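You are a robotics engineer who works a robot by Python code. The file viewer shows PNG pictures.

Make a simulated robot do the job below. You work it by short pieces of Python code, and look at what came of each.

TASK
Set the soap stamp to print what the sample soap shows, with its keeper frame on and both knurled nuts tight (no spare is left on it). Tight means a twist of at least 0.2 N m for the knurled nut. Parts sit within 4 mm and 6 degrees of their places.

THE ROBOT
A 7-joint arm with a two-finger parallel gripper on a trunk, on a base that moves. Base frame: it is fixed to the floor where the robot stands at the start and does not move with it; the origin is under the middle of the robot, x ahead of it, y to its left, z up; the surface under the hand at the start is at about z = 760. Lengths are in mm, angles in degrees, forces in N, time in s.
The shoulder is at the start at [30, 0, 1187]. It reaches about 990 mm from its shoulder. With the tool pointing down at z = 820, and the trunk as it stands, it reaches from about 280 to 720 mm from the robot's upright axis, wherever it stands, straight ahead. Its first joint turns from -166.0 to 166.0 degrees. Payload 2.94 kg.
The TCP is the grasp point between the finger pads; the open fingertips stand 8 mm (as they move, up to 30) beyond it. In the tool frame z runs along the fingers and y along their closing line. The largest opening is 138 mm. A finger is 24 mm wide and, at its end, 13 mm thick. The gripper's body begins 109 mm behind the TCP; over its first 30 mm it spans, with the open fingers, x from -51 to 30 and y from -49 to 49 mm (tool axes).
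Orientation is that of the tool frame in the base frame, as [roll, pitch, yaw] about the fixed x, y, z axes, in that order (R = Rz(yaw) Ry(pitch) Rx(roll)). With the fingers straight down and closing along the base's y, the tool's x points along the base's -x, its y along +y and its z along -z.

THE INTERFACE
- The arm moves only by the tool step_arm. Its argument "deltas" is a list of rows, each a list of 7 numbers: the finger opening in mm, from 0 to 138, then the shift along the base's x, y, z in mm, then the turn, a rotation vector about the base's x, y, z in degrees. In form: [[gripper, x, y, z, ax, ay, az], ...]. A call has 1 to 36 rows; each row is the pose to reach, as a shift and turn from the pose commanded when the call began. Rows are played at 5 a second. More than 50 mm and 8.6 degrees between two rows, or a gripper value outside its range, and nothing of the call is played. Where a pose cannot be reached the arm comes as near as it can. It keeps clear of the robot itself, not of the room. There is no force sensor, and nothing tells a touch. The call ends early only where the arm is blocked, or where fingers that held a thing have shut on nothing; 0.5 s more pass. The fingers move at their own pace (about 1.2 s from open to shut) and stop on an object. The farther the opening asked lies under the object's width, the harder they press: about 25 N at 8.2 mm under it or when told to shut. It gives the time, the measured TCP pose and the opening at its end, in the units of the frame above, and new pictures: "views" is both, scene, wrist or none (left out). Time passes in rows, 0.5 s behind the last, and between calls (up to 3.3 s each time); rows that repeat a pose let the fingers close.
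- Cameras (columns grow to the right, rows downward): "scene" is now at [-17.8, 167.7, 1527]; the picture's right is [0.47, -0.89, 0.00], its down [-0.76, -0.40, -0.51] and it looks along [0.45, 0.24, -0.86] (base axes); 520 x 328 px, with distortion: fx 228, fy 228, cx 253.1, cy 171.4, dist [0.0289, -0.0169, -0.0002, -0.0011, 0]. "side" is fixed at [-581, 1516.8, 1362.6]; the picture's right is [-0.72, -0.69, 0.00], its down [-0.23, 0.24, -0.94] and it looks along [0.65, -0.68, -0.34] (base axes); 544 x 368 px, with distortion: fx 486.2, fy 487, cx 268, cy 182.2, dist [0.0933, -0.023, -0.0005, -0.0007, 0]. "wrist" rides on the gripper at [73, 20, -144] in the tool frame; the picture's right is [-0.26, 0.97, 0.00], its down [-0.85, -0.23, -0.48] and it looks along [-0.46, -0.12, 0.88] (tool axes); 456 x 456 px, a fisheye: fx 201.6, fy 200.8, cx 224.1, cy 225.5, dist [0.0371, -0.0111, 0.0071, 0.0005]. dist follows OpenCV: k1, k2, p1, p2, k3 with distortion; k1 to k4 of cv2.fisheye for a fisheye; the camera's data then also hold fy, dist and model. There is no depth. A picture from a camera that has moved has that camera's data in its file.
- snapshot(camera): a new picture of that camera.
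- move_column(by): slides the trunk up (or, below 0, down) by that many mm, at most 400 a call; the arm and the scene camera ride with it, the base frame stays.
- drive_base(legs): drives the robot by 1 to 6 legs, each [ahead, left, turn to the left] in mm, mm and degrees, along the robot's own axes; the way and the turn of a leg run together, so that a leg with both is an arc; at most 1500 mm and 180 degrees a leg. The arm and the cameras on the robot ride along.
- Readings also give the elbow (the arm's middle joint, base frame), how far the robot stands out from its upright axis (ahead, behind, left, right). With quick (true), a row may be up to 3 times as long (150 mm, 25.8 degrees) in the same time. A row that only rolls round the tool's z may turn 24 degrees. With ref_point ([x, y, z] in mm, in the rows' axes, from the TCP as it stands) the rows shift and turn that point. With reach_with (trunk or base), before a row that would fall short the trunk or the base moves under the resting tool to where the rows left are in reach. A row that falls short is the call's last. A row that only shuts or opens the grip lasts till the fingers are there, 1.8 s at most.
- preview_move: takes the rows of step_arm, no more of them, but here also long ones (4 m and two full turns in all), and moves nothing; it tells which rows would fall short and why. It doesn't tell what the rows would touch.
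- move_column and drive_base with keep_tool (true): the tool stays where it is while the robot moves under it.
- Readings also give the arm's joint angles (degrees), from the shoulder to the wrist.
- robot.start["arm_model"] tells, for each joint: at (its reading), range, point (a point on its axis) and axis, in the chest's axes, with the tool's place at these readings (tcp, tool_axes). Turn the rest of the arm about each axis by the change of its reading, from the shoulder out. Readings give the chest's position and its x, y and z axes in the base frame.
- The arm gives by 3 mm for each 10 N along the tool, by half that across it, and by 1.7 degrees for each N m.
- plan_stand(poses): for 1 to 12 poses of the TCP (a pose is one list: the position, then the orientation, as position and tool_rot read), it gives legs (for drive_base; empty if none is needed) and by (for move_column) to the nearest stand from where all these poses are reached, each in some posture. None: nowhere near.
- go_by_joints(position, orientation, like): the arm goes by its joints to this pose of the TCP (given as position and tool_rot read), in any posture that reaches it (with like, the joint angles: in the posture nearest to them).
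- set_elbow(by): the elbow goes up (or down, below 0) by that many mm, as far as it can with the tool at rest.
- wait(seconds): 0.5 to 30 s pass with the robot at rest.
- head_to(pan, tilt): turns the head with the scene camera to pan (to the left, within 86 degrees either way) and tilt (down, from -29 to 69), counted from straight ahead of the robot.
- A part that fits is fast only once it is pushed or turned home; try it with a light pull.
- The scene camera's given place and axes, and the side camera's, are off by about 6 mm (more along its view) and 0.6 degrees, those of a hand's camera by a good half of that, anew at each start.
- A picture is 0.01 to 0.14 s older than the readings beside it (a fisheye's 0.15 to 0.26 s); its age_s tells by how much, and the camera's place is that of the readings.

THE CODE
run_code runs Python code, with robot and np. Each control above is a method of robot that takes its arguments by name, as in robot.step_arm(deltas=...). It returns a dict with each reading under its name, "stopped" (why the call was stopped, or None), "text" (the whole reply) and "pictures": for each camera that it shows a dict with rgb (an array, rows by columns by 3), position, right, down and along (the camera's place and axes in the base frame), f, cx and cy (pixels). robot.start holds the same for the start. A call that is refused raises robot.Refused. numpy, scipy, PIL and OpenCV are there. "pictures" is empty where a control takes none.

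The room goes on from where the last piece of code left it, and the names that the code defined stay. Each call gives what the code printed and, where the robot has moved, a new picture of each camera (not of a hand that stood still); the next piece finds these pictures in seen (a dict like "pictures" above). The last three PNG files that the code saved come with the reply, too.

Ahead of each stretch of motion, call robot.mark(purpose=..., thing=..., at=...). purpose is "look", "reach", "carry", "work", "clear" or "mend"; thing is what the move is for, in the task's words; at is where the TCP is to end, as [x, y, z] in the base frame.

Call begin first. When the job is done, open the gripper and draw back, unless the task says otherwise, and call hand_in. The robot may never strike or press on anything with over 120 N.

Request:
begin()

```text
The code runs in /workdir/runs/start0.
time_s: 0.0
position: [418.6, -1.3, 1062.3]
tool_rot: [-180.0, -0.1, -179.9]
width: 138.0
joint angles: [-1.5, 10.7, -1.8, 119.5, 0.4, 49.8, -0.5]
elbow: [133.3, 2.3, 1536.8]
trunk travel left (down, up): [-407.0, 47.0]
robot x, y, heading: [1.3, 0.2, -0.2]
stands out: [471.0, 283.0, 283.0, 283.0]
chest position: [0.2, -0.6, 1186.8]
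chest axes: [[1.0, 0.0, 0.0], [0.0, 1.0, 0.0], [0.0, 0.0, 1.0]]
head pan, tilt: [27.7, 59.4]
at 0 s; pictures: scene, wrist, side
```

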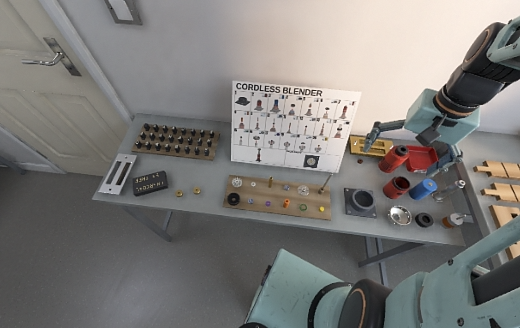

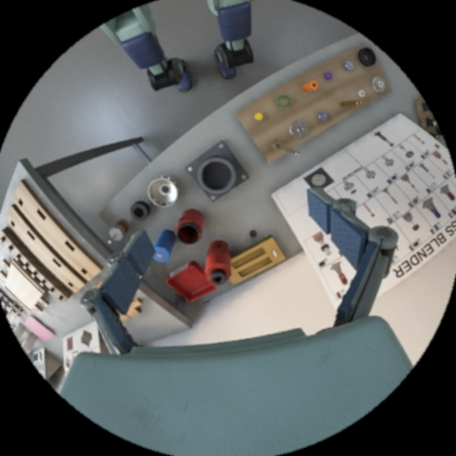

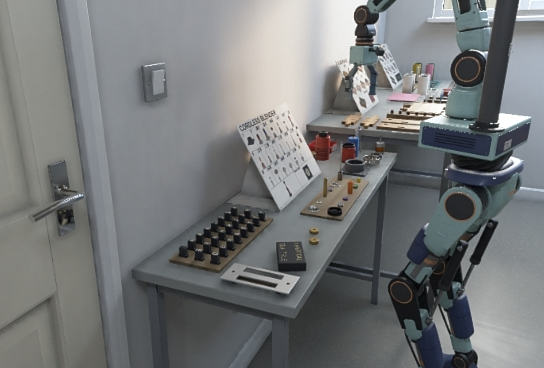

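```python
from PIL import Image
import cv2, os, json
print(robot.start.keys())
print(robot.start['text'])
print(robot.start['arm_model'])
for k,v in robot.start['pictures'].items():
    print(k,{a:(b if a!='rgb' else b.shape) for a,b in v.items()})
def crop(p,box,s,name):
    im=Image.fromarray(p['rgb'] if isinstance(p,dict) else p).crop(box)
    im=im.resize((int(im.width*s),int(im.height*s)),Image.BICUBIC); im.save(name)
P=robot.start['pictures']
crop(P['scene'],(80,100,260,220),6,'a.png')
crop(P['side'],(150,180,350,310),6,'b.png')
crop(P['wrist'],(200,210,320,310),8,'c.png')
```

```text
dict_keys(['stopped', 'text', 'time_s', 'position', 'tool_rot', 'width', 'joint angles', 'elbow', 'trunk travel left (down, up)', 'robot x, y, heading', 'stands out', 'chest position', 'chest axes', 'head pan, tilt', 'pictures', 'arm_model'])
time_s: 0.0
position: [418.6, -1.3, 1062.3]
tool_rot: [-180.0, -0.1, -179.9]
width: 138.0
joint angles: [-1.5, 10.7, -1.8, 119.5, 0.4, 49.8, -0.5]
elbow: [133.3, 2.3, 1536.8]
trunk travel left (down, up): [-407.0, 47.0]
robot x, y, heading: [1.3, 0.2, -0.2]
stands out: [471.0, 283.0, 283.0, 283.0]
chest position: [0.2, -0.6, 1186.8]
chest axes: [[1.0, 0.0, 0.0], [0.0, 1.0, 0.0], [0.0, 0.0, 1.0]]
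head pan, tilt: [27.7, 59.4]
{'at': [-1.55, 10.71, -1.75, 119.48, 0.43, 49.82, -0.45], 'range': [[-164.0, 164.0], [-84.0, 118.0], [-147.0, 147.0], [2.0, 147.0], [-164.0, 164.0], [-115.0, 115.0], [-172.0, 172.0]], 'point': [[30.0, 0.0, -140.0], [30.0, 0.0, 0.0], [50.1, 0.5, 106.1], [130.5, 1.7, 347.4], [238.2, 1.1, 301.2], [420.0, -0.3, 147.7], [420.0, -0.3, 77.7]], 'axis': [[0.0, 0.0, -1.0], [-0.027, 0.9996, 0.0], [0.1859, 0.005, 0.9826], [0.003, 1.0, -0.0057], [0.7639, -0.006, -0.6452], [0.0079, 1.0, 0.0], [0.0, 0.0, -1.0]], 'slides': [False, False, False, False, False, False, False], 'tcp': [420.0, -0.3, -124.3], 'tool_axes': [[-1.0, 0.0, 0.0], [0.0, 1.0, 0.0], [0.0, 0.0, -1.0]]}
scene {'position': array([ -17.8,  167.7, 1527. ]), 'right': array([ 0.4655, -0.8851,  0.    ]), 'down': array([-0.7617, -0.4006, -0.5093]), 'along': array([ 0.4508,  0.2371, -0.8606]), 'f': 228.0, 'cx': 253.1, 'cy': 171.4, 'fy': 228.0, 'dist': array([ 0.0289, -0.0169, -0.0002, -0.0011,  0.    ]), 'model': 'radial', 'age_s': 0.025, 'rgb': (328, 520, 3)}
wrist {'position': array([ 346.8,   19.8, 1207.2]), 'right': array([0.2628, 0.9649, 0.001 ]), 'down': array([ 0.848 , -0.2315,  0.4769]), 'along': array([ 0.4603, -0.1245, -0.879 ]), 'f': 201.6, 'cx': 224.1, 'cy': 225.5, 'fy': 200.8, 'dist': array([ 0.0371, -0.0111,  0.0071,  0.0005]), 'model': 'fisheye', 'age_s': 0.173, 'rgb': (456, 456, 3)}
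side {'position': array([-581. , 1516.8, 1362.6]), 'right': array([-0.7205, -0.6934,  0.    ]), 'down': array([-0.2335,  0.2426, -0.9416]), 'along': array([ 0.6529, -0.6784, -0.3367]), 'f': 486.2, 'cx': 268.0, 'cy': 182.2, 'fy': 487.0, 'dist': array([ 0.0933, -0.023 , -0.0005, -0.0007,  0.    ]), 'model': 'radial', 'age_s': 0.025, 'rgb': (368, 544, 3)}
at 0 s; pictures: a.png, b.png, c.png
```

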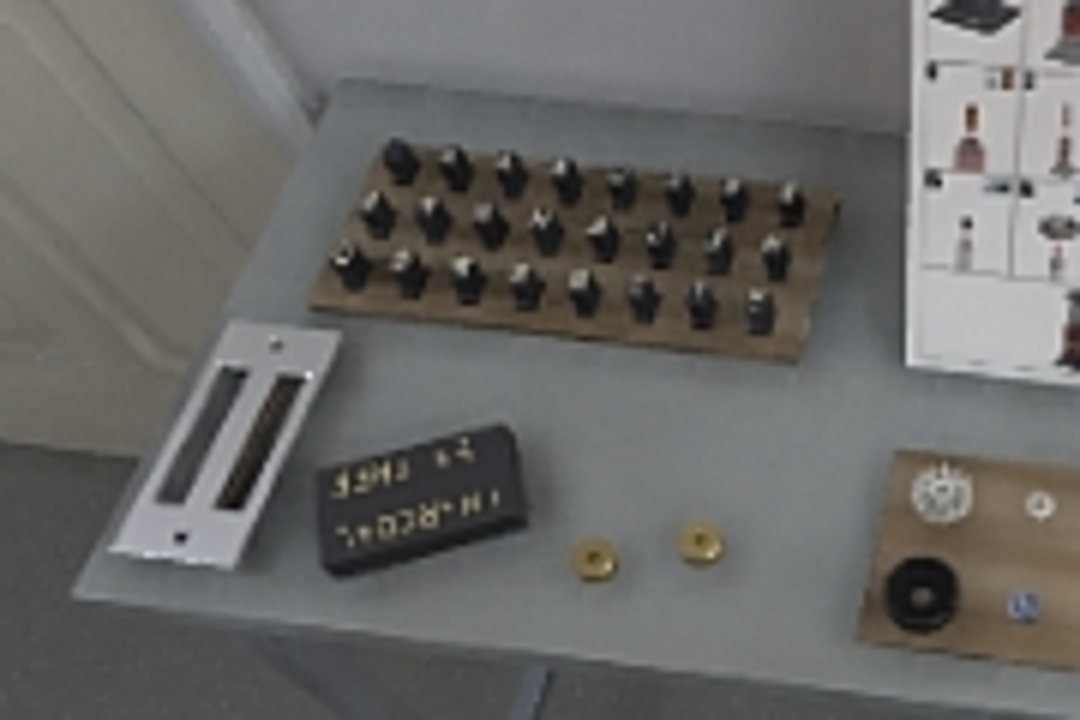

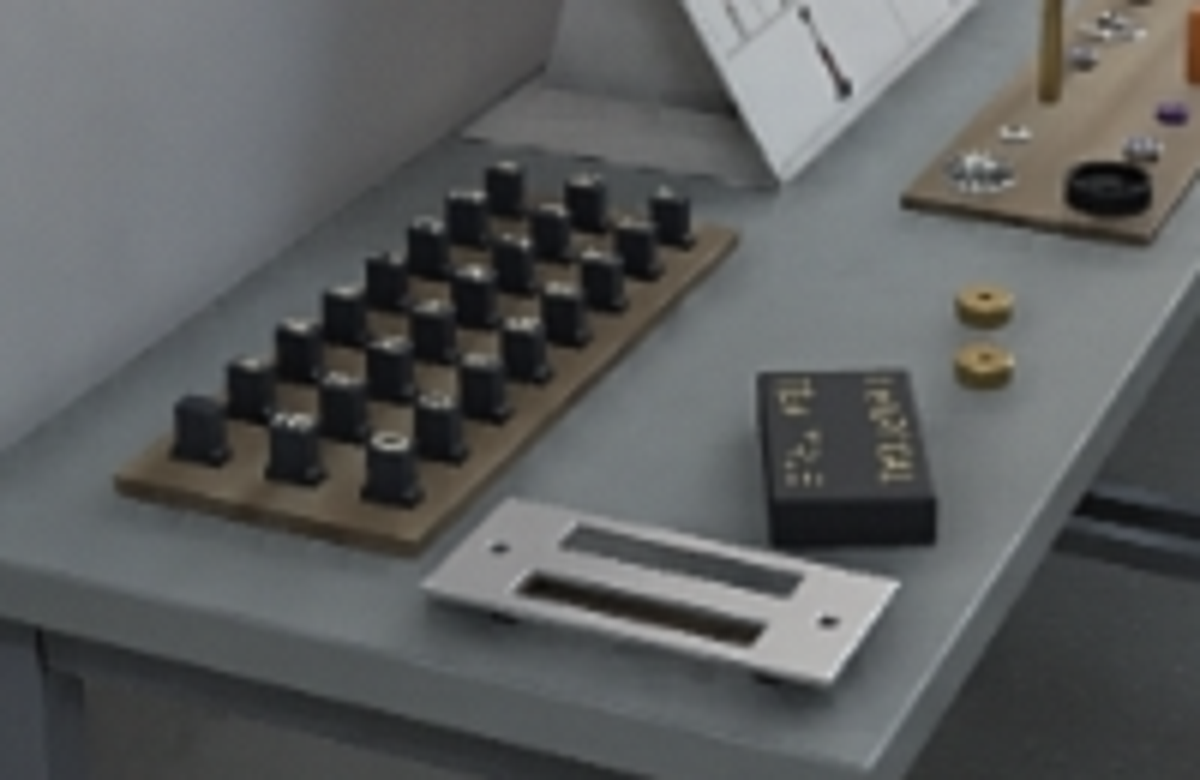

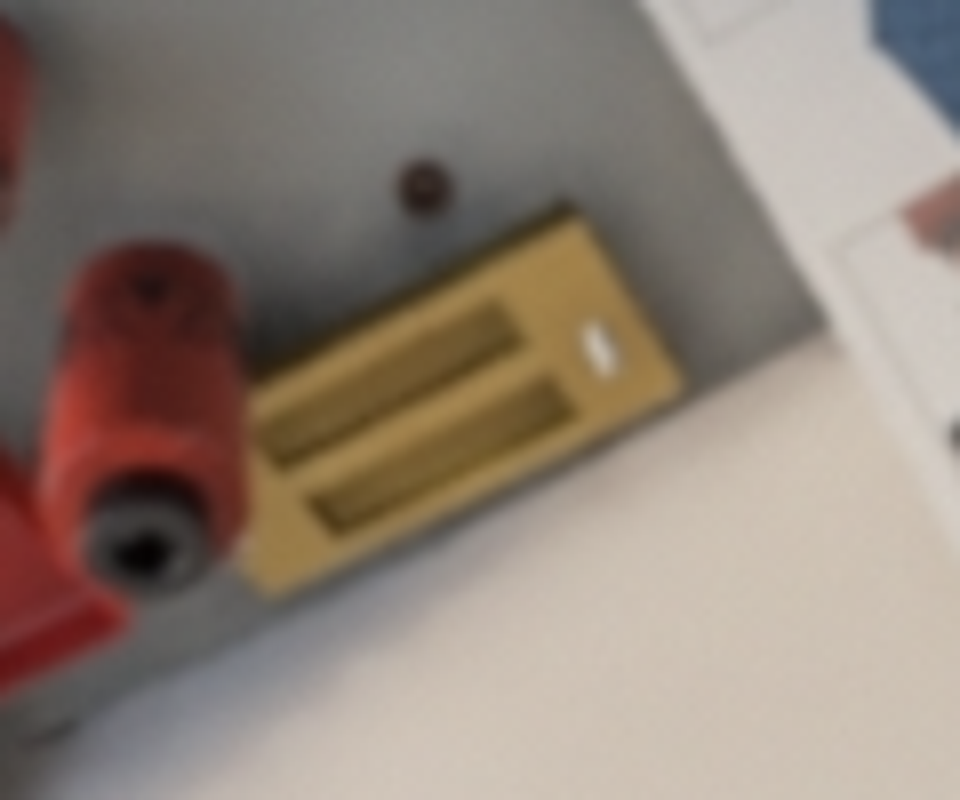

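```python
from scipy.spatial.transform import Rotation as Rot
np.set_printoptions(precision=1,suppress=True,linewidth=160)
def K(p): return np.array([[p['f'],0,p['cx']],[0,p['fy'],p['cy']],[0,0,1.]])
def Rc(p):
    M=np.array([p['right'],p['down'],p['along']]).T
    u,s,vt=np.linalg.svd(M); return u@vt
def rays(p,uv):
    uv=np.array(uv,float).reshape(-1,1,2)
    if p['model']=='fisheye': n=cv2.fisheye.undistortPoints(uv,K(p),np.array(p['dist'],float))
    else: n=cv2.undistortPoints(uv,K(p),np.array(p['dist'],float))
    n=np.c_[n.reshape(-1,2),np.ones(len(uv))]
    d=n@Rc(p).T
    return d/np.linalg.norm(d,axis=1)[:,None]
def onz(p,uv,z):
    d=rays(p,uv); c=np.array(p['position'],float)
    return (c+d*((z-c[2])/d[:,2])[:,None]).squeeze()
def proj(p,X):
    X=np.array(X,float).reshape(-1,3)
    Y=(X-p['position'])@Rc(p)
    k=p['dist']
    if p['model']=='fisheye':
        r=np.hypot(Y[:,0],Y[:,1])+1e-12; th=np.arctan2(r,Y[:,2])
        td=th*(1+k[0]*th**2+k[1]*th**4+k[2]*th**6+k[3]*th**8)
        x=Y[:,0]/r*td;y=Y[:,1]/r*td
    else:
        a=Y[:,0]/Y[:,2];b=Y[:,1]/Y[:,2];r2=a*a+b*b
        f=1+k[0]*r2+k[1]*r2**2+k[4]*r2**3
        x=a*f+2*k[2]*a*b+k[3]*(r2+2*a*a); y=b*f+k[2]*(r2+2*b*b)+2*k[3]*a*b
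    return np.c_[p['f']*x+p['cx'],p['fy']*y+p['cy']]
def tri(obs):
    A=np.zeros((3,3));b=np.zeros(3)
    for p,uv in obs:
        d=rays(p,uv)[0];M=np.eye(3)-np.outer(d,d);A+=M;b+=M@p['position']
    X=np.linalg.solve(A,b)
    return X,[np.round(proj(p,X)[0]-uv,1) for p,uv in obs]
def ortho(p,c,z,w,h,s,ang=0,name=None,grid=0):
    # picture up = direction ang (deg) in base; right = ang-90
    a=np.radians(ang);up=np.array([np.cos(a),np.sin(a)]);rt=np.array([np.sin(a),-np.cos(a)])
    U,V=np.meshgrid((np.arange(int(w*s))+.5)/s-w/2,(np.arange(int(h*s))+.5)/s-h/2)
    XY=np.array(c)[:2]+U[...,None]*rt-V[...,None]*up
    uv=proj(p,np.c_[XY.reshape(-1,2),np.full(U.size,z)]).reshape(U.shape+(2,)).astype(np.float32)
    im=cv2.remap(p['rgb'],uv[...,0],uv[...,1],cv2.INTER_CUBIC)
    if grid:
        im=im.copy()
        for gx in np.arange(np.ceil(XY[...,0].min()/grid)*grid,XY[...,0].max(),grid):
            for gy in np.arange(np.ceil(XY[...,1].min()/grid)*grid,XY[...,1].max(),grid):
                d=np.array([gx,gy])-np.array(c)[:2];q=(int((d@rt+w/2)*s),int((-d@up+h/2)*s))
                cv2.drawMarker(im,q,(255,0,0),cv2.MARKER_CROSS,6,1)
                cv2.putText(im,f'{gx:.0f},{gy:.0f}',(q[0]+2,q[1]-2),0,0.33,(255,255,0),1)
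    if name: Image.fromarray(im).save(name)
    return im
ortho(P['scene'],(350,400),760,1500,1100,0.9,0,'a.png',100)
ortho(P['wrist'],(450,100),760,900,700,1.3,0,'b.png',100)
crop(P['scene'],(330,110,480,240),7,'c.png')
print(tri([(P['scene'],(80+597/6-.5,100+555/6-.5)),(P['side'],(150+985/6-.5,180+356/6-.5))]))
print(tri([(P['scene'],(80+76/6-.5,100+595/6-.5)),(P['side'],(150+868/6-.5,180+770/6-.5))]))
```

```text
(array([167.7, 568.6, 772.7]), [array([-0.2,  2.1]), array([-2.5, -1.4])])
(array([  6.1, 835. , 759.4]), [array([-0.3,  2. ]), array([-3. , -1.7])])
at 0 s; pictures: a.png, b.png, c.png
```

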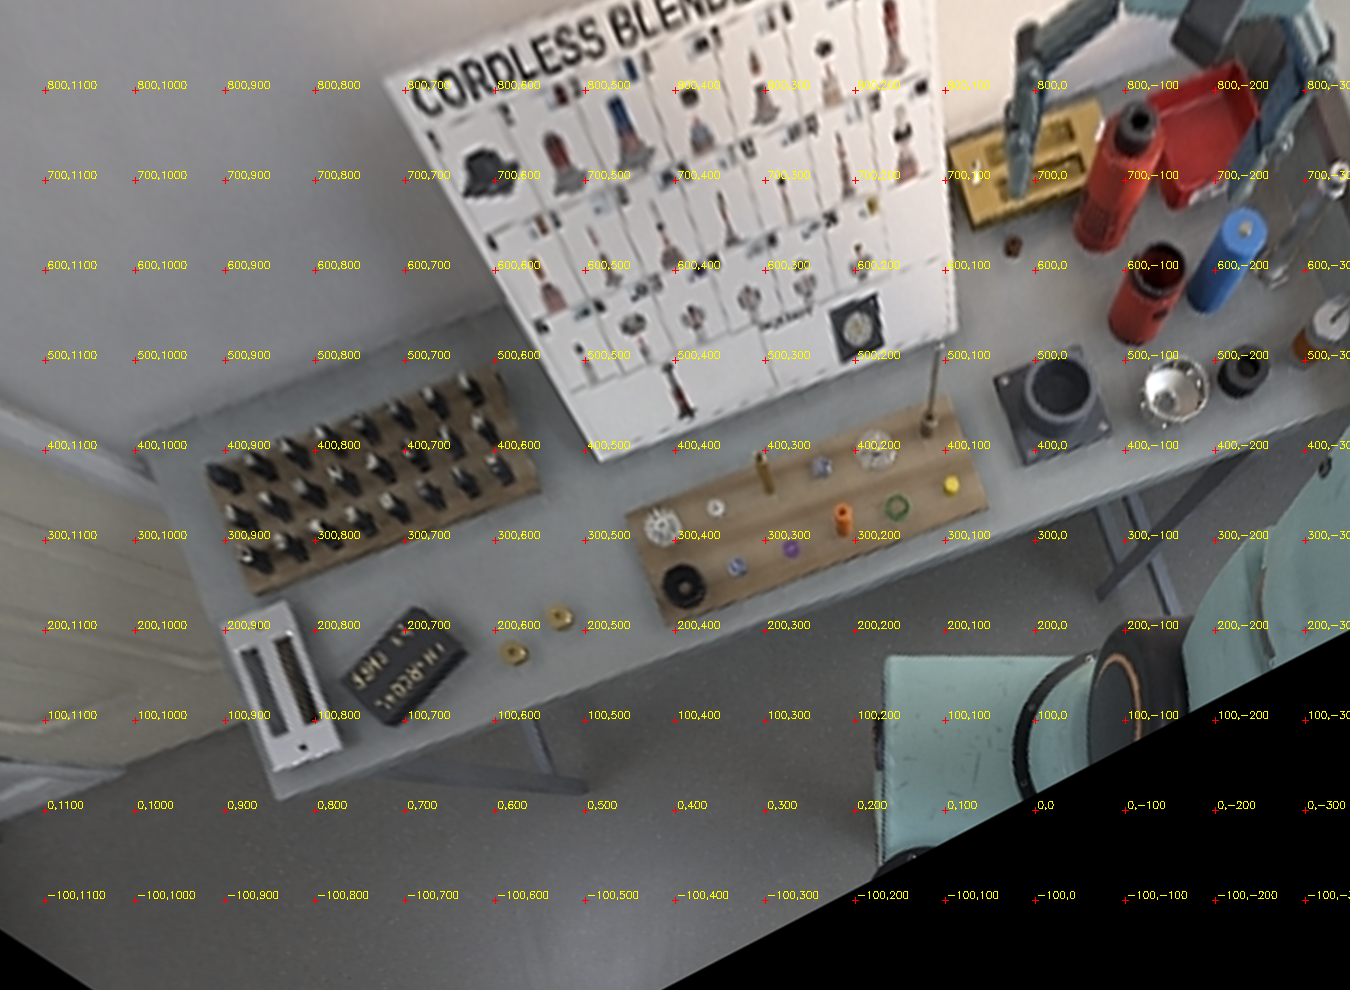

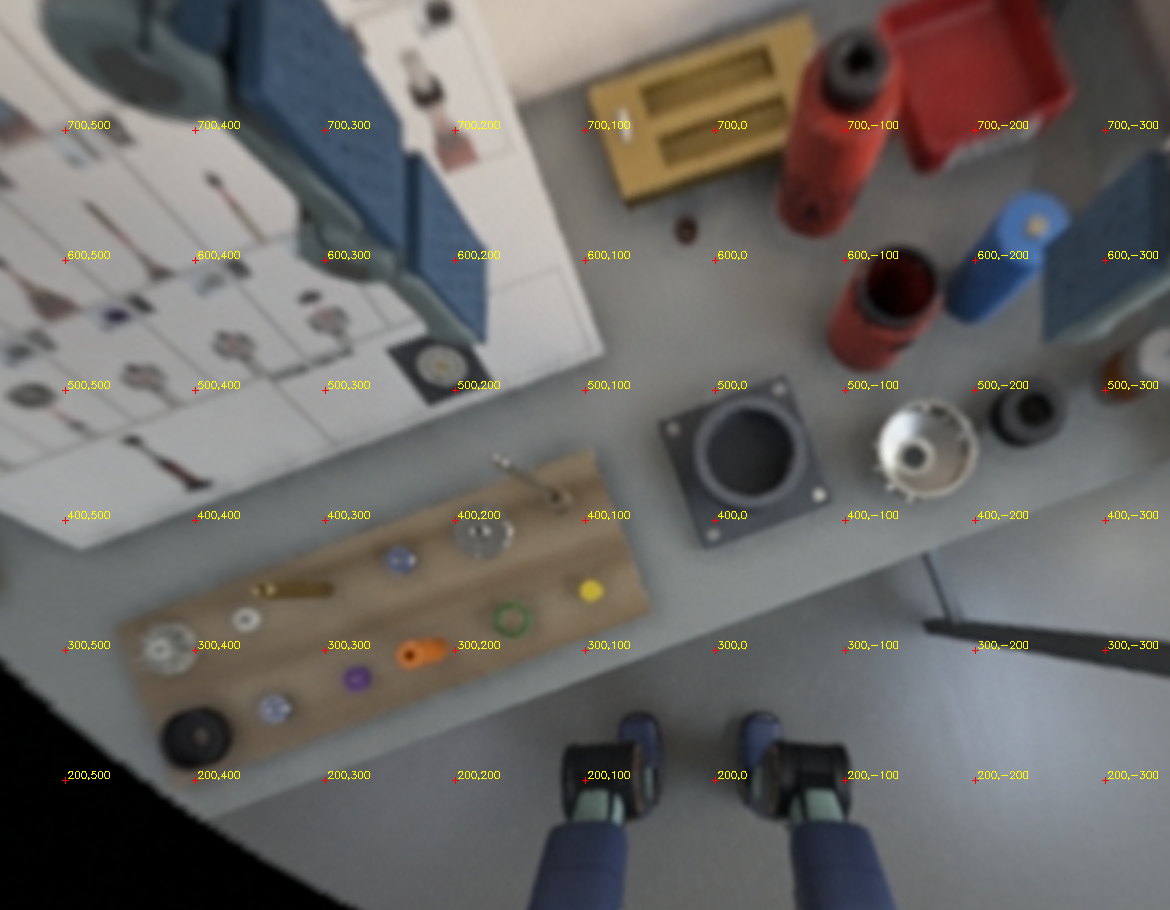

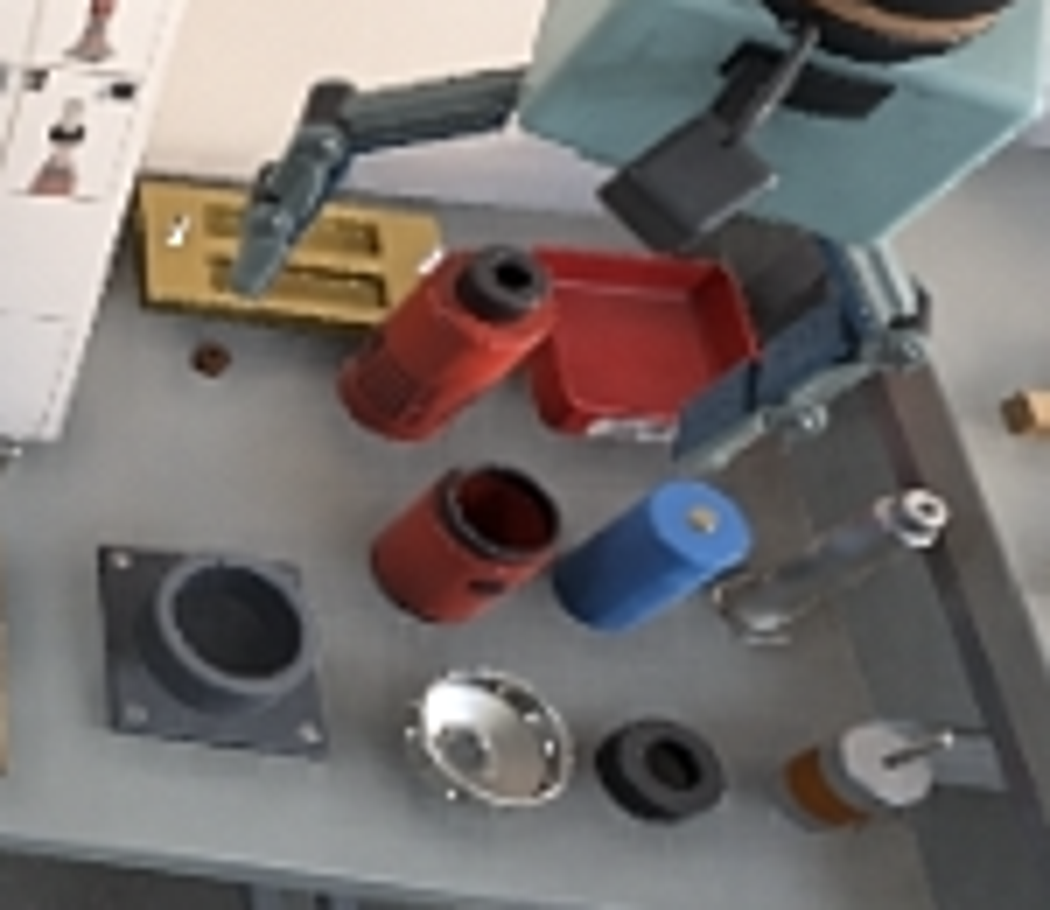

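```python
crop(P['side'],(0,0,544,368),3,'a.png')
crop(P['scene'],(0,0,520,328),3,'b.png')
crop(P['side'],(290,0,440,190),6,'c.png')
```

```text
at 0 s; pictures: a.png, b.png, c.png
```

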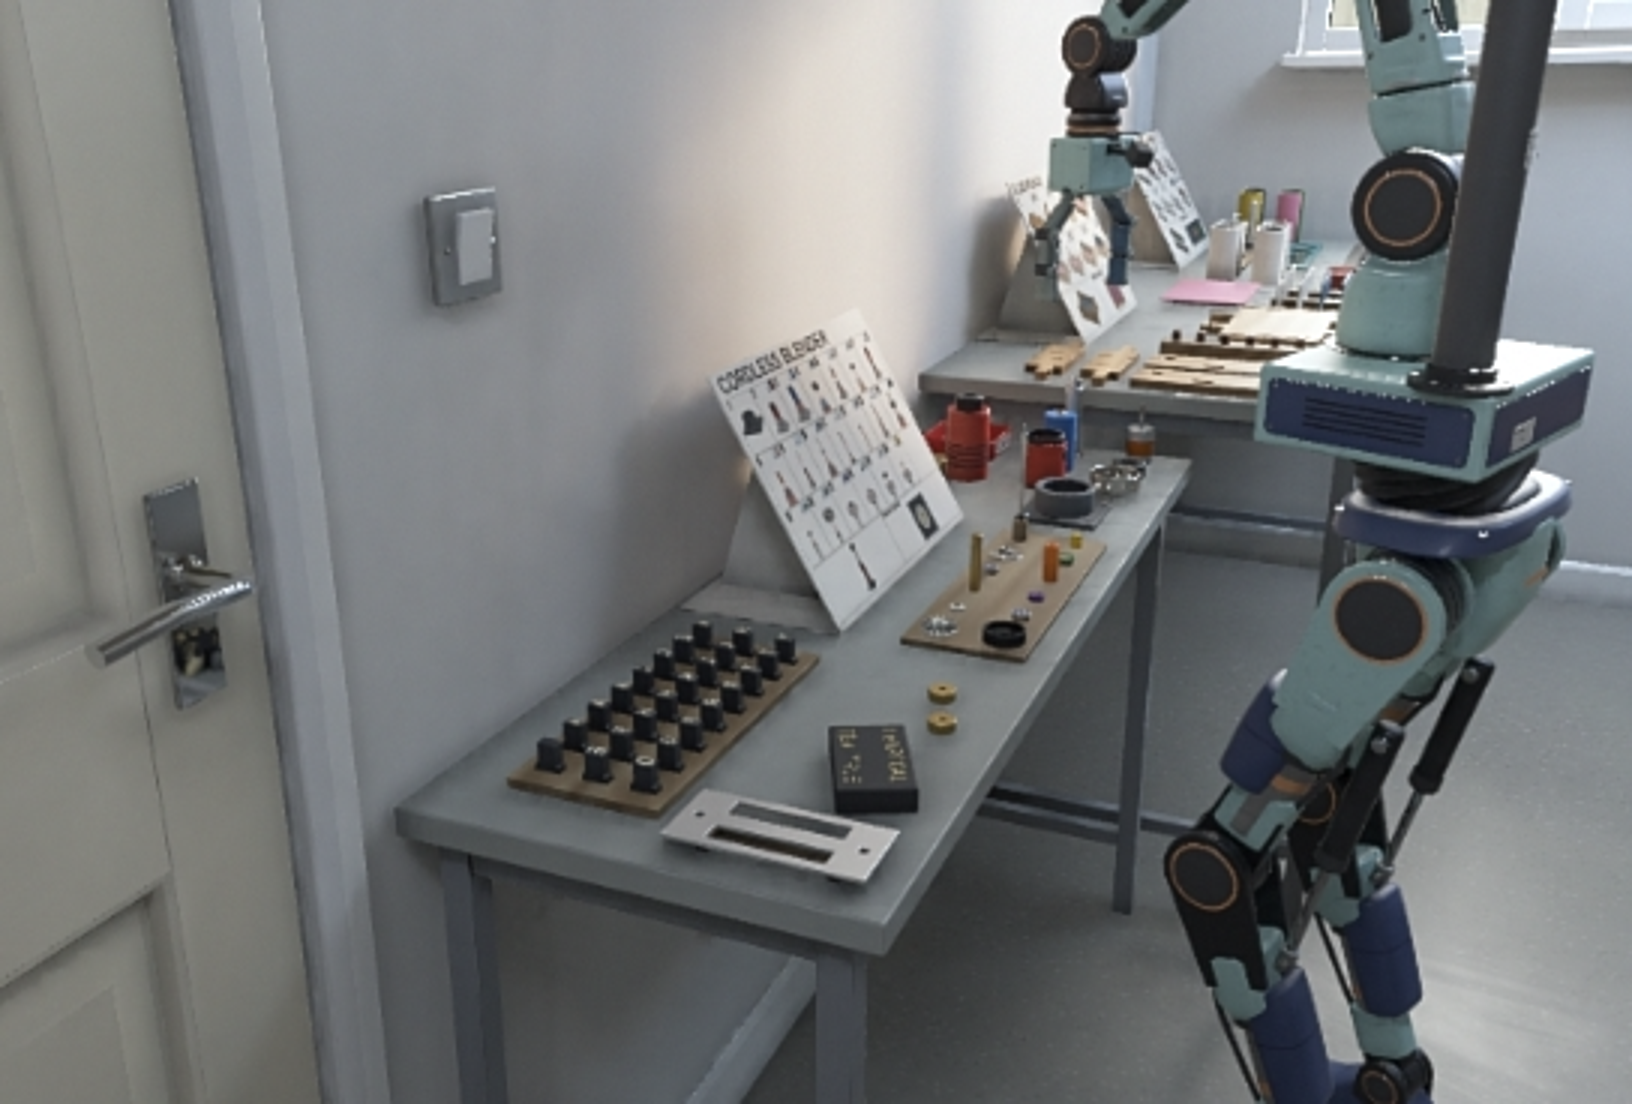

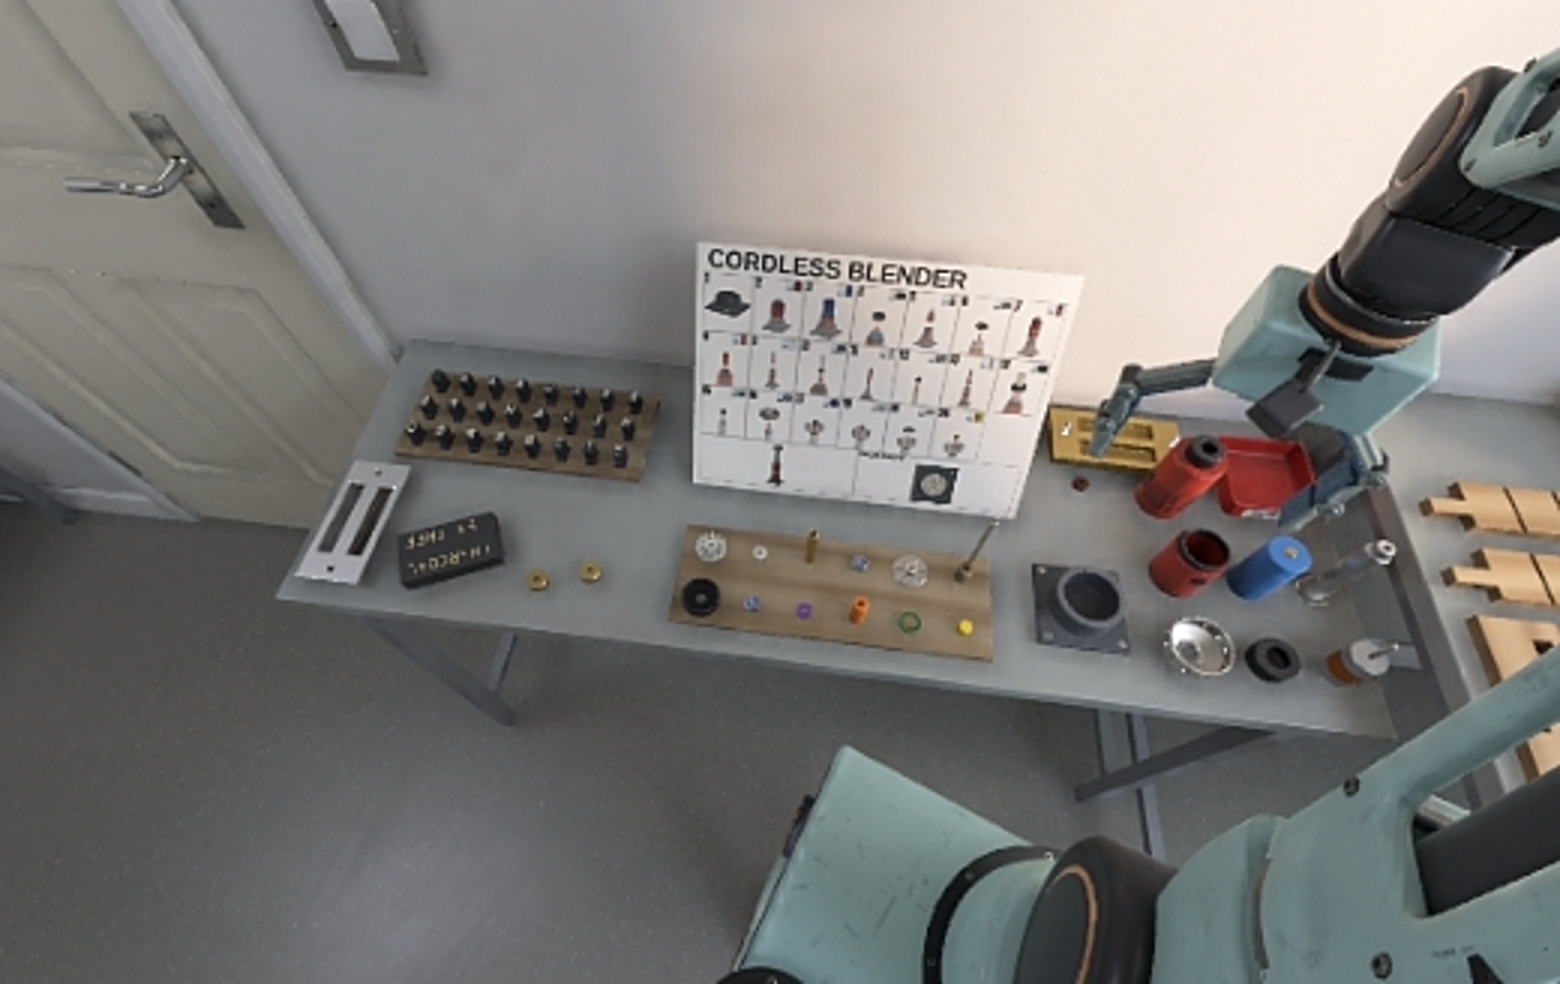

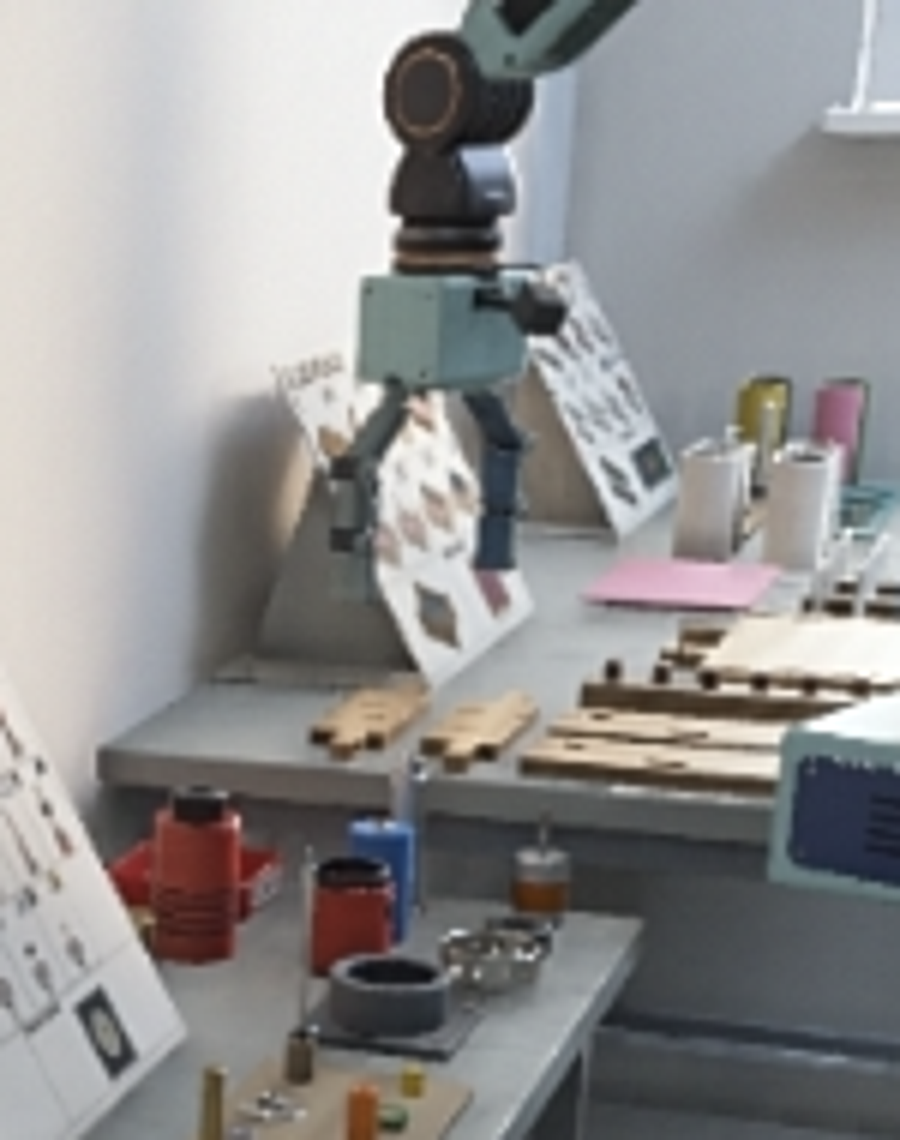

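```python
S,D,W=P['scene'],P['side'],P['wrist']
u3=lambda a,b:(a/3-.5,b/3-.5)
c=onz(S,[u3(277,598),u3(1397,738),u3(410,340)],760);print(c)
e=c[0]-c[1];print('ang',np.degrees(np.arctan2(-e[0],e[1])))
c2=onz(D,[u3(885,924),u3(1193,458),u3(397,808)],760);print(c2)
e=c2[0]-c2[1];print('ang',np.degrees(np.arctan2(-e[0],e[1])))
A0=19.8
def Rz(a): return Rot.from_euler('z',a,degrees=True).as_matrix()
T=lambda X:np.array(X,float)@Rz(A0)      # base -> table (n,t,z)
B=lambda X:np.array(X,float)@Rz(A0).T
print(T(c))
pts={'switchBL':((347,70),(437,305)),'switchBR':((427,73),(500,292)),'signTL':((697,243),(708,375)),'signTR':((1085,276),(860,308)),
'signBL':((694,482),(838,632)),'signBR':((1014,518),(963,519)),'redtop':((1207,449),(971,398)),'red2top':((1204,549),(1046,434)),'bluetop':((1290,553),(1061,412)),
'shafttop':((996,522),(1024,424)),'tube':((1385,550),(1078,382)),'handleplateBR':((245,227),(228,695)),'handleplateTR':((161,114),(197,478)),'brass':((813,533),(977,535)),'tableBL':((410,340),(397,808)),'chestFL':((846,746),(1262,368))}
for k,(a,b) in pts.items():
    X,r=tri([(S,u3(*a)),(D,u3(*b))]);print(k,X,T(X),r)
print('legs',T(onz(S,[u3(510,725),u3(1078,798)],0)),'door bottom',T(onz(S,[u3(200,520),u3(310,528)],0)))
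X,r=tri([(S,u3(1207,449)),(W,(200+148/8-.5,210+550/8-.5))]);print('redtop',T(X),r)
X,r=tri([(S,(330+146/7-.5,110+295/7-.5)),(W,(200+578/8-.5,210+215/8-.5))]);print('holder FL',T(X),r)
print(T(onz(W,[(200+a/8-.5,210+b/8-.5) for a,b in [(578,215),(688,385),(270,600),(500,297),(530,345),(555,372),(582,415),(335,538),(303,497)]],775)))
```

```text
[[  11.3  840.2  760. ]
 [ 457.3 -362.2  760. ]
 [ 410.5  995.3  760. ]]
ang 20.352797250755973
[[  -2.9  834.5  760. ]
 [ 449.1 -375.7  760. ]
 [ 392.   985.1  760. ]]
ang 20.477448210037867
[[ 295.2  786.7  760. ]
 [ 307.6 -495.7  760. ]
 [ 723.4  797.4  760. ]]
switchBL [ 442.7  878.6 1152.7] [ 714.1  676.7 1152.7] [array([0.4, 1.3]), array([-0.7, -1.2])]
switchBR [ 472.1  799.9 1152.5] [ 715.1  592.7 1152.5] [array([0.7, 2.4]), array([-1.1, -2.2])]
signTL [ 514.6  526.4 1027.7] [ 662.5  321.  1027.7] [array([0.1, 1.4]), array([-0.8, -1.1])]
signTR [ 656.   136.6 1028. ] [ 663.5  -93.7 1028. ] [array([-0.2,  1.9]), array([-0.9, -1.2])]
signBL [379.2 476.5 766.7] [518.2 319.9 766.7] [array([-0. ,  1.5]), array([-1.5, -1.1])]
signBR [522.1  84.8 764.6] [520.  -97.1 764.6] [array([-0.1,  1.9]), array([-1.6, -1.1])]
redtop [634.5 -71.2 877.9] [ 572.8 -281.9  877.9] [array([-0.2,  1.9]), array([-1.2, -1. ])]
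red2top [ 531.3 -107.5  837.3] [ 463.5 -281.1  837.3] [array([-0. ,  1.7]), array([-1.2, -0.7])]
bluetop [ 562.3 -187.5  847.6] [ 465.5 -366.9  847.6] [array([-0. ,  1.6]), array([-1. , -0.7])]
shafttop [406.4 117.3 915.3] [422.1 -27.3 915.3] [array([-0. ,  0.7]), array([-0.5, -0.3])]
tube [ 587.5 -261.8  874.9] [ 464.1 -445.4  874.9] [array([-0. ,  2.1]), array([-1.3, -0.8])]
handleplateBR [ 358.9 1126.2  930.3] [719.1 938.  930.3] [array([0.9, 3. ]), array([-3.4, -4.2])]
handleplateTR [ 359.4 1122.5 1082.7] [ 718.4  934.4 1082.7] [array([1. , 2.2]), array([-1.9, -2.9])]
brass [344.2 290.5 836.6] [422.2 156.7 836.6] [array([-0.1,  2. ]), array([-1.7, -1.1])]
tableBL [401.7 984.8 762.1] [711.6 790.5 762.1] [array([0.2, 1.7]), array([-2.1, -2.2])]
chestFL [  97.1  162.1 1037.7] [ 146.3  119.6 1037.7] [array([-0.1,  2.7]), array([-1.8, -0.5])]
legs [[ 333.2  757.5    0. ]
 [ 352.5 -457.     0. ]] door bottom [[ 724.8 1702.1    0. ]
 [ 740.9 1416.8   -0. ]]
redtop [ 610.1 -309.6  841.4] [array([0.2, 0.3]), array([0.5, 0.2])]
holder FL [ 626.5 -151.4  771.3] [array([0.1, 0.6]), array([0.7, 0.6])]
[[ 621.3 -151.5  775. ]
 [ 706.8 -152.   775. ]
 [ 706.3 -326.6  775. ]
 [ 634.3 -188.   775. ]
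 [ 657.6 -189.3  775. ]
 [ 672.9 -187.8  775. ]
 [ 695.6 -188.9  775. ]
 [ 693.2 -289.6  775. ]
 [ 669.5 -288.2  775. ]]
at 0 s; pictures: none, as the robot has not moved
```

```python
from scipy.spatial.transform import Slerp
A0=20.3
def RT(yaw=0,tn=0,tt=0):
    # tool down; yaw = direction of tool x (camera side) in table axes; tn, tt = tilts about table n, t
    R0=np.array([[1,0,0],[0,-1,0],[0,0,-1.]])
    return Rz(A0)@Rot.from_rotvec([tn,tt,0],degrees=True).as_matrix()@Rz(yaw)@R0
cmd={'p':np.array([420,-0.3,1062.6]),'R':np.diag([-1,1,-1.]),'g':138.}
LOG=[]
def mkrows(wps,v=45,w=8,rad=25,ease=True,slow=None):
    # wps: list of (pos table frame, R or None, g or None); corners are rounded
    ps=[cmd['p']];Rs=[cmd['R']];gs=[cmd['g']]
    for p,R,g in wps:
        ps.append(B(p));Rs.append(Rs[-1] if R is None else R);gs.append(gs[-1] if g is None else g)
    ps=np.array(ps);RR=Rot.from_matrix(Rs)
    vs=[v]*len(wps) if np.isscalar(v) else v
    d=[max(np.linalg.norm(ps[i+1]-ps[i])/vs[i],np.degrees((RR[i+1]*RR[i].inv()).magnitude())/w,0.05) for i in range(len(wps))]
    s=np.r_[0,np.cumsum(d)];tot=s[-1]
    if ease and tot>3:
        n=int(np.ceil(tot+1.4));wt=np.ones(n);wt[0]=.5;wt[-1]=.35;wt[-2]=.75
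    else:
        n=int(np.ceil(tot));wt=np.ones(n)
    u=np.clip(np.cumsum(wt)/wt.sum()*tot,0,tot)
    lin=lambda x:np.array([np.interp(x,s,ps[:,k]) for k in range(3)])
    sl=Slerp(s,RR);rows=[]
    for x in u:
        p=lin(x)
        for i in range(1,len(s)-1):
            l0=np.linalg.norm(ps[i]-ps[i-1]);l1=np.linalg.norm(ps[i+1]-ps[i])
            if l0<1e-6 or l1<1e-6 or rad<=0: continue
            a=s[i]-d[i-1]*min(.5,rad/l0);b=s[i]+d[i]*min(.5,rad/l1)
            if a<x<b:
                q=.5*(x-a)/(s[i]-a) if x<s[i] else .5+.5*(x-s[i])/(b-s[i])
                p=(1-q)**2*lin(a)+2*q*(1-q)*ps[i]+q*q*lin(b)
        rv=(sl(x)*RR[0].inv()).as_rotvec(degrees=True)
        rows.append([float(np.interp(x,s,gs))]+list(map(float,p-ps[0]))+list(map(float,rv)))
    return rows
def Rread(r): return Rot.from_euler('xyz',r['tool_rot'],degrees=True).as_matrix()
def play(rows,views='none',quiet=False,**kw):
    global last
    for i in range(0,len(rows),36):
        ch=rows[i:i+36]
        if i:
            o=rows[i-1];Ro=Rot.from_rotvec(o[4:],degrees=True)
            ch=[[q[0]]+list(np.array(q[1:4])-o[1:4])+list((Rot.from_rotvec(q[4:],degrees=True)*Ro.inv()).as_rotvec(degrees=True)) for q in ch]
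        r=robot.step_arm(deltas=[[float(x) for x in q] for q in ch],**kw)
        q=ch[-1];cmd['p']=cmd['p']+q[1:4];cmd['R']=Rot.from_rotvec(q[4:],degrees=True).as_matrix()@cmd['R'];cmd['g']=q[0]
        last=r;LOG.append((dict(cmd),r))
        if r['stopped']:
            print('STOPPED',r['text']);raise RuntimeError('stopped')
    if not quiet:
        er=T(Rot.from_matrix(Rread(r)@cmd['R'].T).as_rotvec(degrees=True))
        print('t',r['time_s'],'cmd',T(cmd['p']),'err',T(r['position'])-T(cmd['p']),'rot',er,'w',r['width'],'J',r['joint angles'])
    return r
def go(wps,**kw): return play(mkrows(wps,**kw))
def mark(pu,th,at): robot.mark(purpose=pu,thing=th,at=[float(x) for x in B(at)])
PICS=[]
def wp():
    r=robot.snapshot(camera='wrist');p=dict(r['pictures']['wrist']);p['cmd']=dict(cmd);p['read']={k:v for k,v in last.items() if k!='pictures'};PICS.append(p);return p
def snap(c): return robot.snapshot(camera=c)['pictures'][c]
R1=RT(90,0,-3);print(T(R1.T))
wps=[((600,-240,950),R1,30),((645,-240,885),R1,24)]
rows=mkrows(wps)
print(robot.preview_move(deltas=mkrows(wps+[((664,-240,796),R1,24)]))['text'])
```

```text
[[ 0.   1.   0. ]
 [ 1.  -0.   0.1]
 [ 0.1  0.  -1. ]]
every row is in reach
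at 0 s; pictures: scene, wrist, side
```

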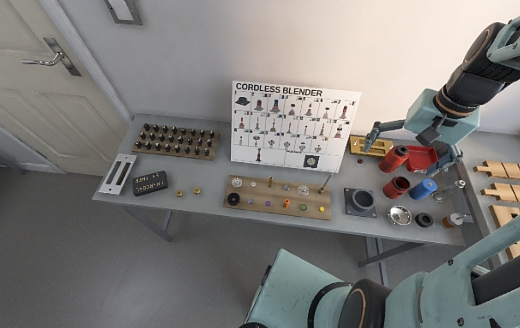

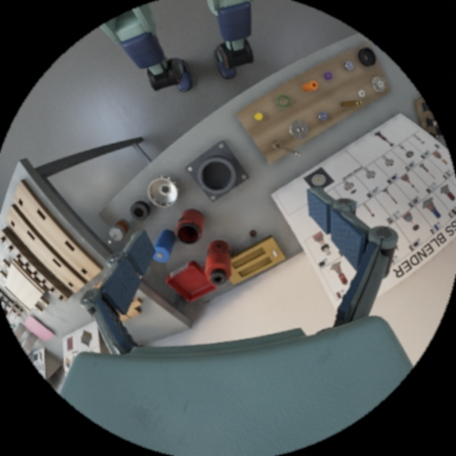

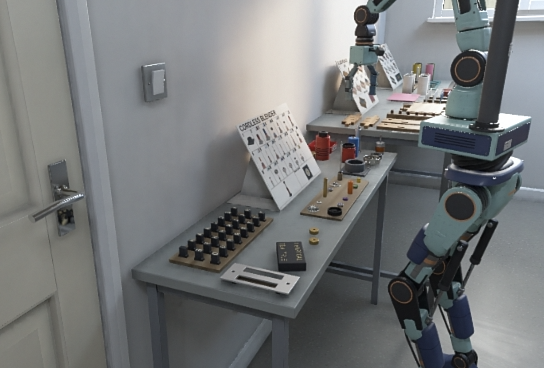

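```python
mark('reach','soap stamp',(662,-245,796))
r=go([((615,-238,950),R1,30),((648,-245,865),R1,24)],rad=60)
p1=wp();print(r['text']);print({k:v for k,v in p1.items() if k not in('rgb','read')})
def ot(p,c,z,w,h,s,name=None,grid=0,gain=1):
    # top view in table axes: up=+n, left=+t
    im=ortho(p,B([c[0],c[1],0]),z,w,h,s,A0)
    im=np.clip(im.astype(float)*gain,0,255).astype(np.uint8)
    if grid:
        ns=np.arange(np.ceil((c[0]-h/2)/grid)*grid,c[0]+h/2,grid);ts=np.arange(np.ceil((c[1]-w/2)/grid)*grid,c[1]+w/2,grid)
        for a in ns:
            y=int(round((c[0]+h/2-a)*s-.5));cv2.putText(im,f'{a:.0f}',(2,y+4),0,0.42,(255,255,0),1)
            for b in ts:
                x=int(round((c[1]+w/2-b)*s-.5));cv2.drawMarker(im,(x,y),(255,0,0),cv2.MARKER_CROSS,5,1)
        for b in ts: cv2.putText(im,f'{b:.0f}',(int((c[1]+w/2-b)*s)-14,12),0,0.42,(255,255,0),1)
    if name: Image.fromarray(im).save(name)
    return im
ot(p1,(660,-245),775,240,140,5,'a.png',20)
crop(p1,(0,0,456,456),2.5,'b.png')
print('cam in tool',(p1['position']-cmd['p'])@cmd['R'],(p1['position']-r['position'])@Rread(r))
```

```text
t 3.2 cmd [ 648. -245.  865.] err [-1.3 -1.8  1.4] rot [-0.1  0.1 -0.1] w 23.7 J [-5.3, 66.0, -13.1, 58.7, 15.8, 54.1, 60.9]
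time_s: 3.2
position: [692.2, -7.1, 866.4]
tool_rot: [177.1, 0.1, 110.2]
width: 23.7
joint angles: [-5.3, 66.0, -13.1, 58.7, 15.8, 54.1, 60.9]
elbow: [373.2, 20.9, 1303.2]
joints allow a turn about the tool's z of: [130.0, -260.0]
trunk travel left (down, up): [-407.0, 47.0]
robot x, y, heading: [1.3, 0.2, -0.2]
stands out: [743.0, 283.0, 283.0, 283.0]
chest position: [0.1, -0.6, 1186.8]
chest axes: [[1.0, 0.0, 0.0001], [0.0, 1.0, 0.0], [-0.0001, 0.0, 1.0]]
head pan, tilt: [27.7, 59.4]
{'position': array([ 679.9,   65.1, 1010.9]), 'right': array([1. , 0.1, 0.1]), 'down': array([ 0.1, -0.9,  0.5]), 'along': array([ 0.1, -0.5, -0.9]), 'f': 201.6, 'cx': 224.1, 'cy': 225.5, 'fy': 200.8, 'dist': array([ 0., -0.,  0.,  0.]), 'model': 'fisheye', 'age_s': 0.182, 'cmd': {'p': array([692.8,  -5. , 865. ]), 'R': array([[-0.3,  0.9,  0. ],
       [ 0.9,  0.3,  0. ],
       [ 0. ,  0.1, -1. ]]), 'g': 24.0}}
cam in tool [  70.2   19.9 -145.1] [  71.8   20.7 -143.8]
at 3 s; pictures: scene, wrist, side, a.png, b.png
```

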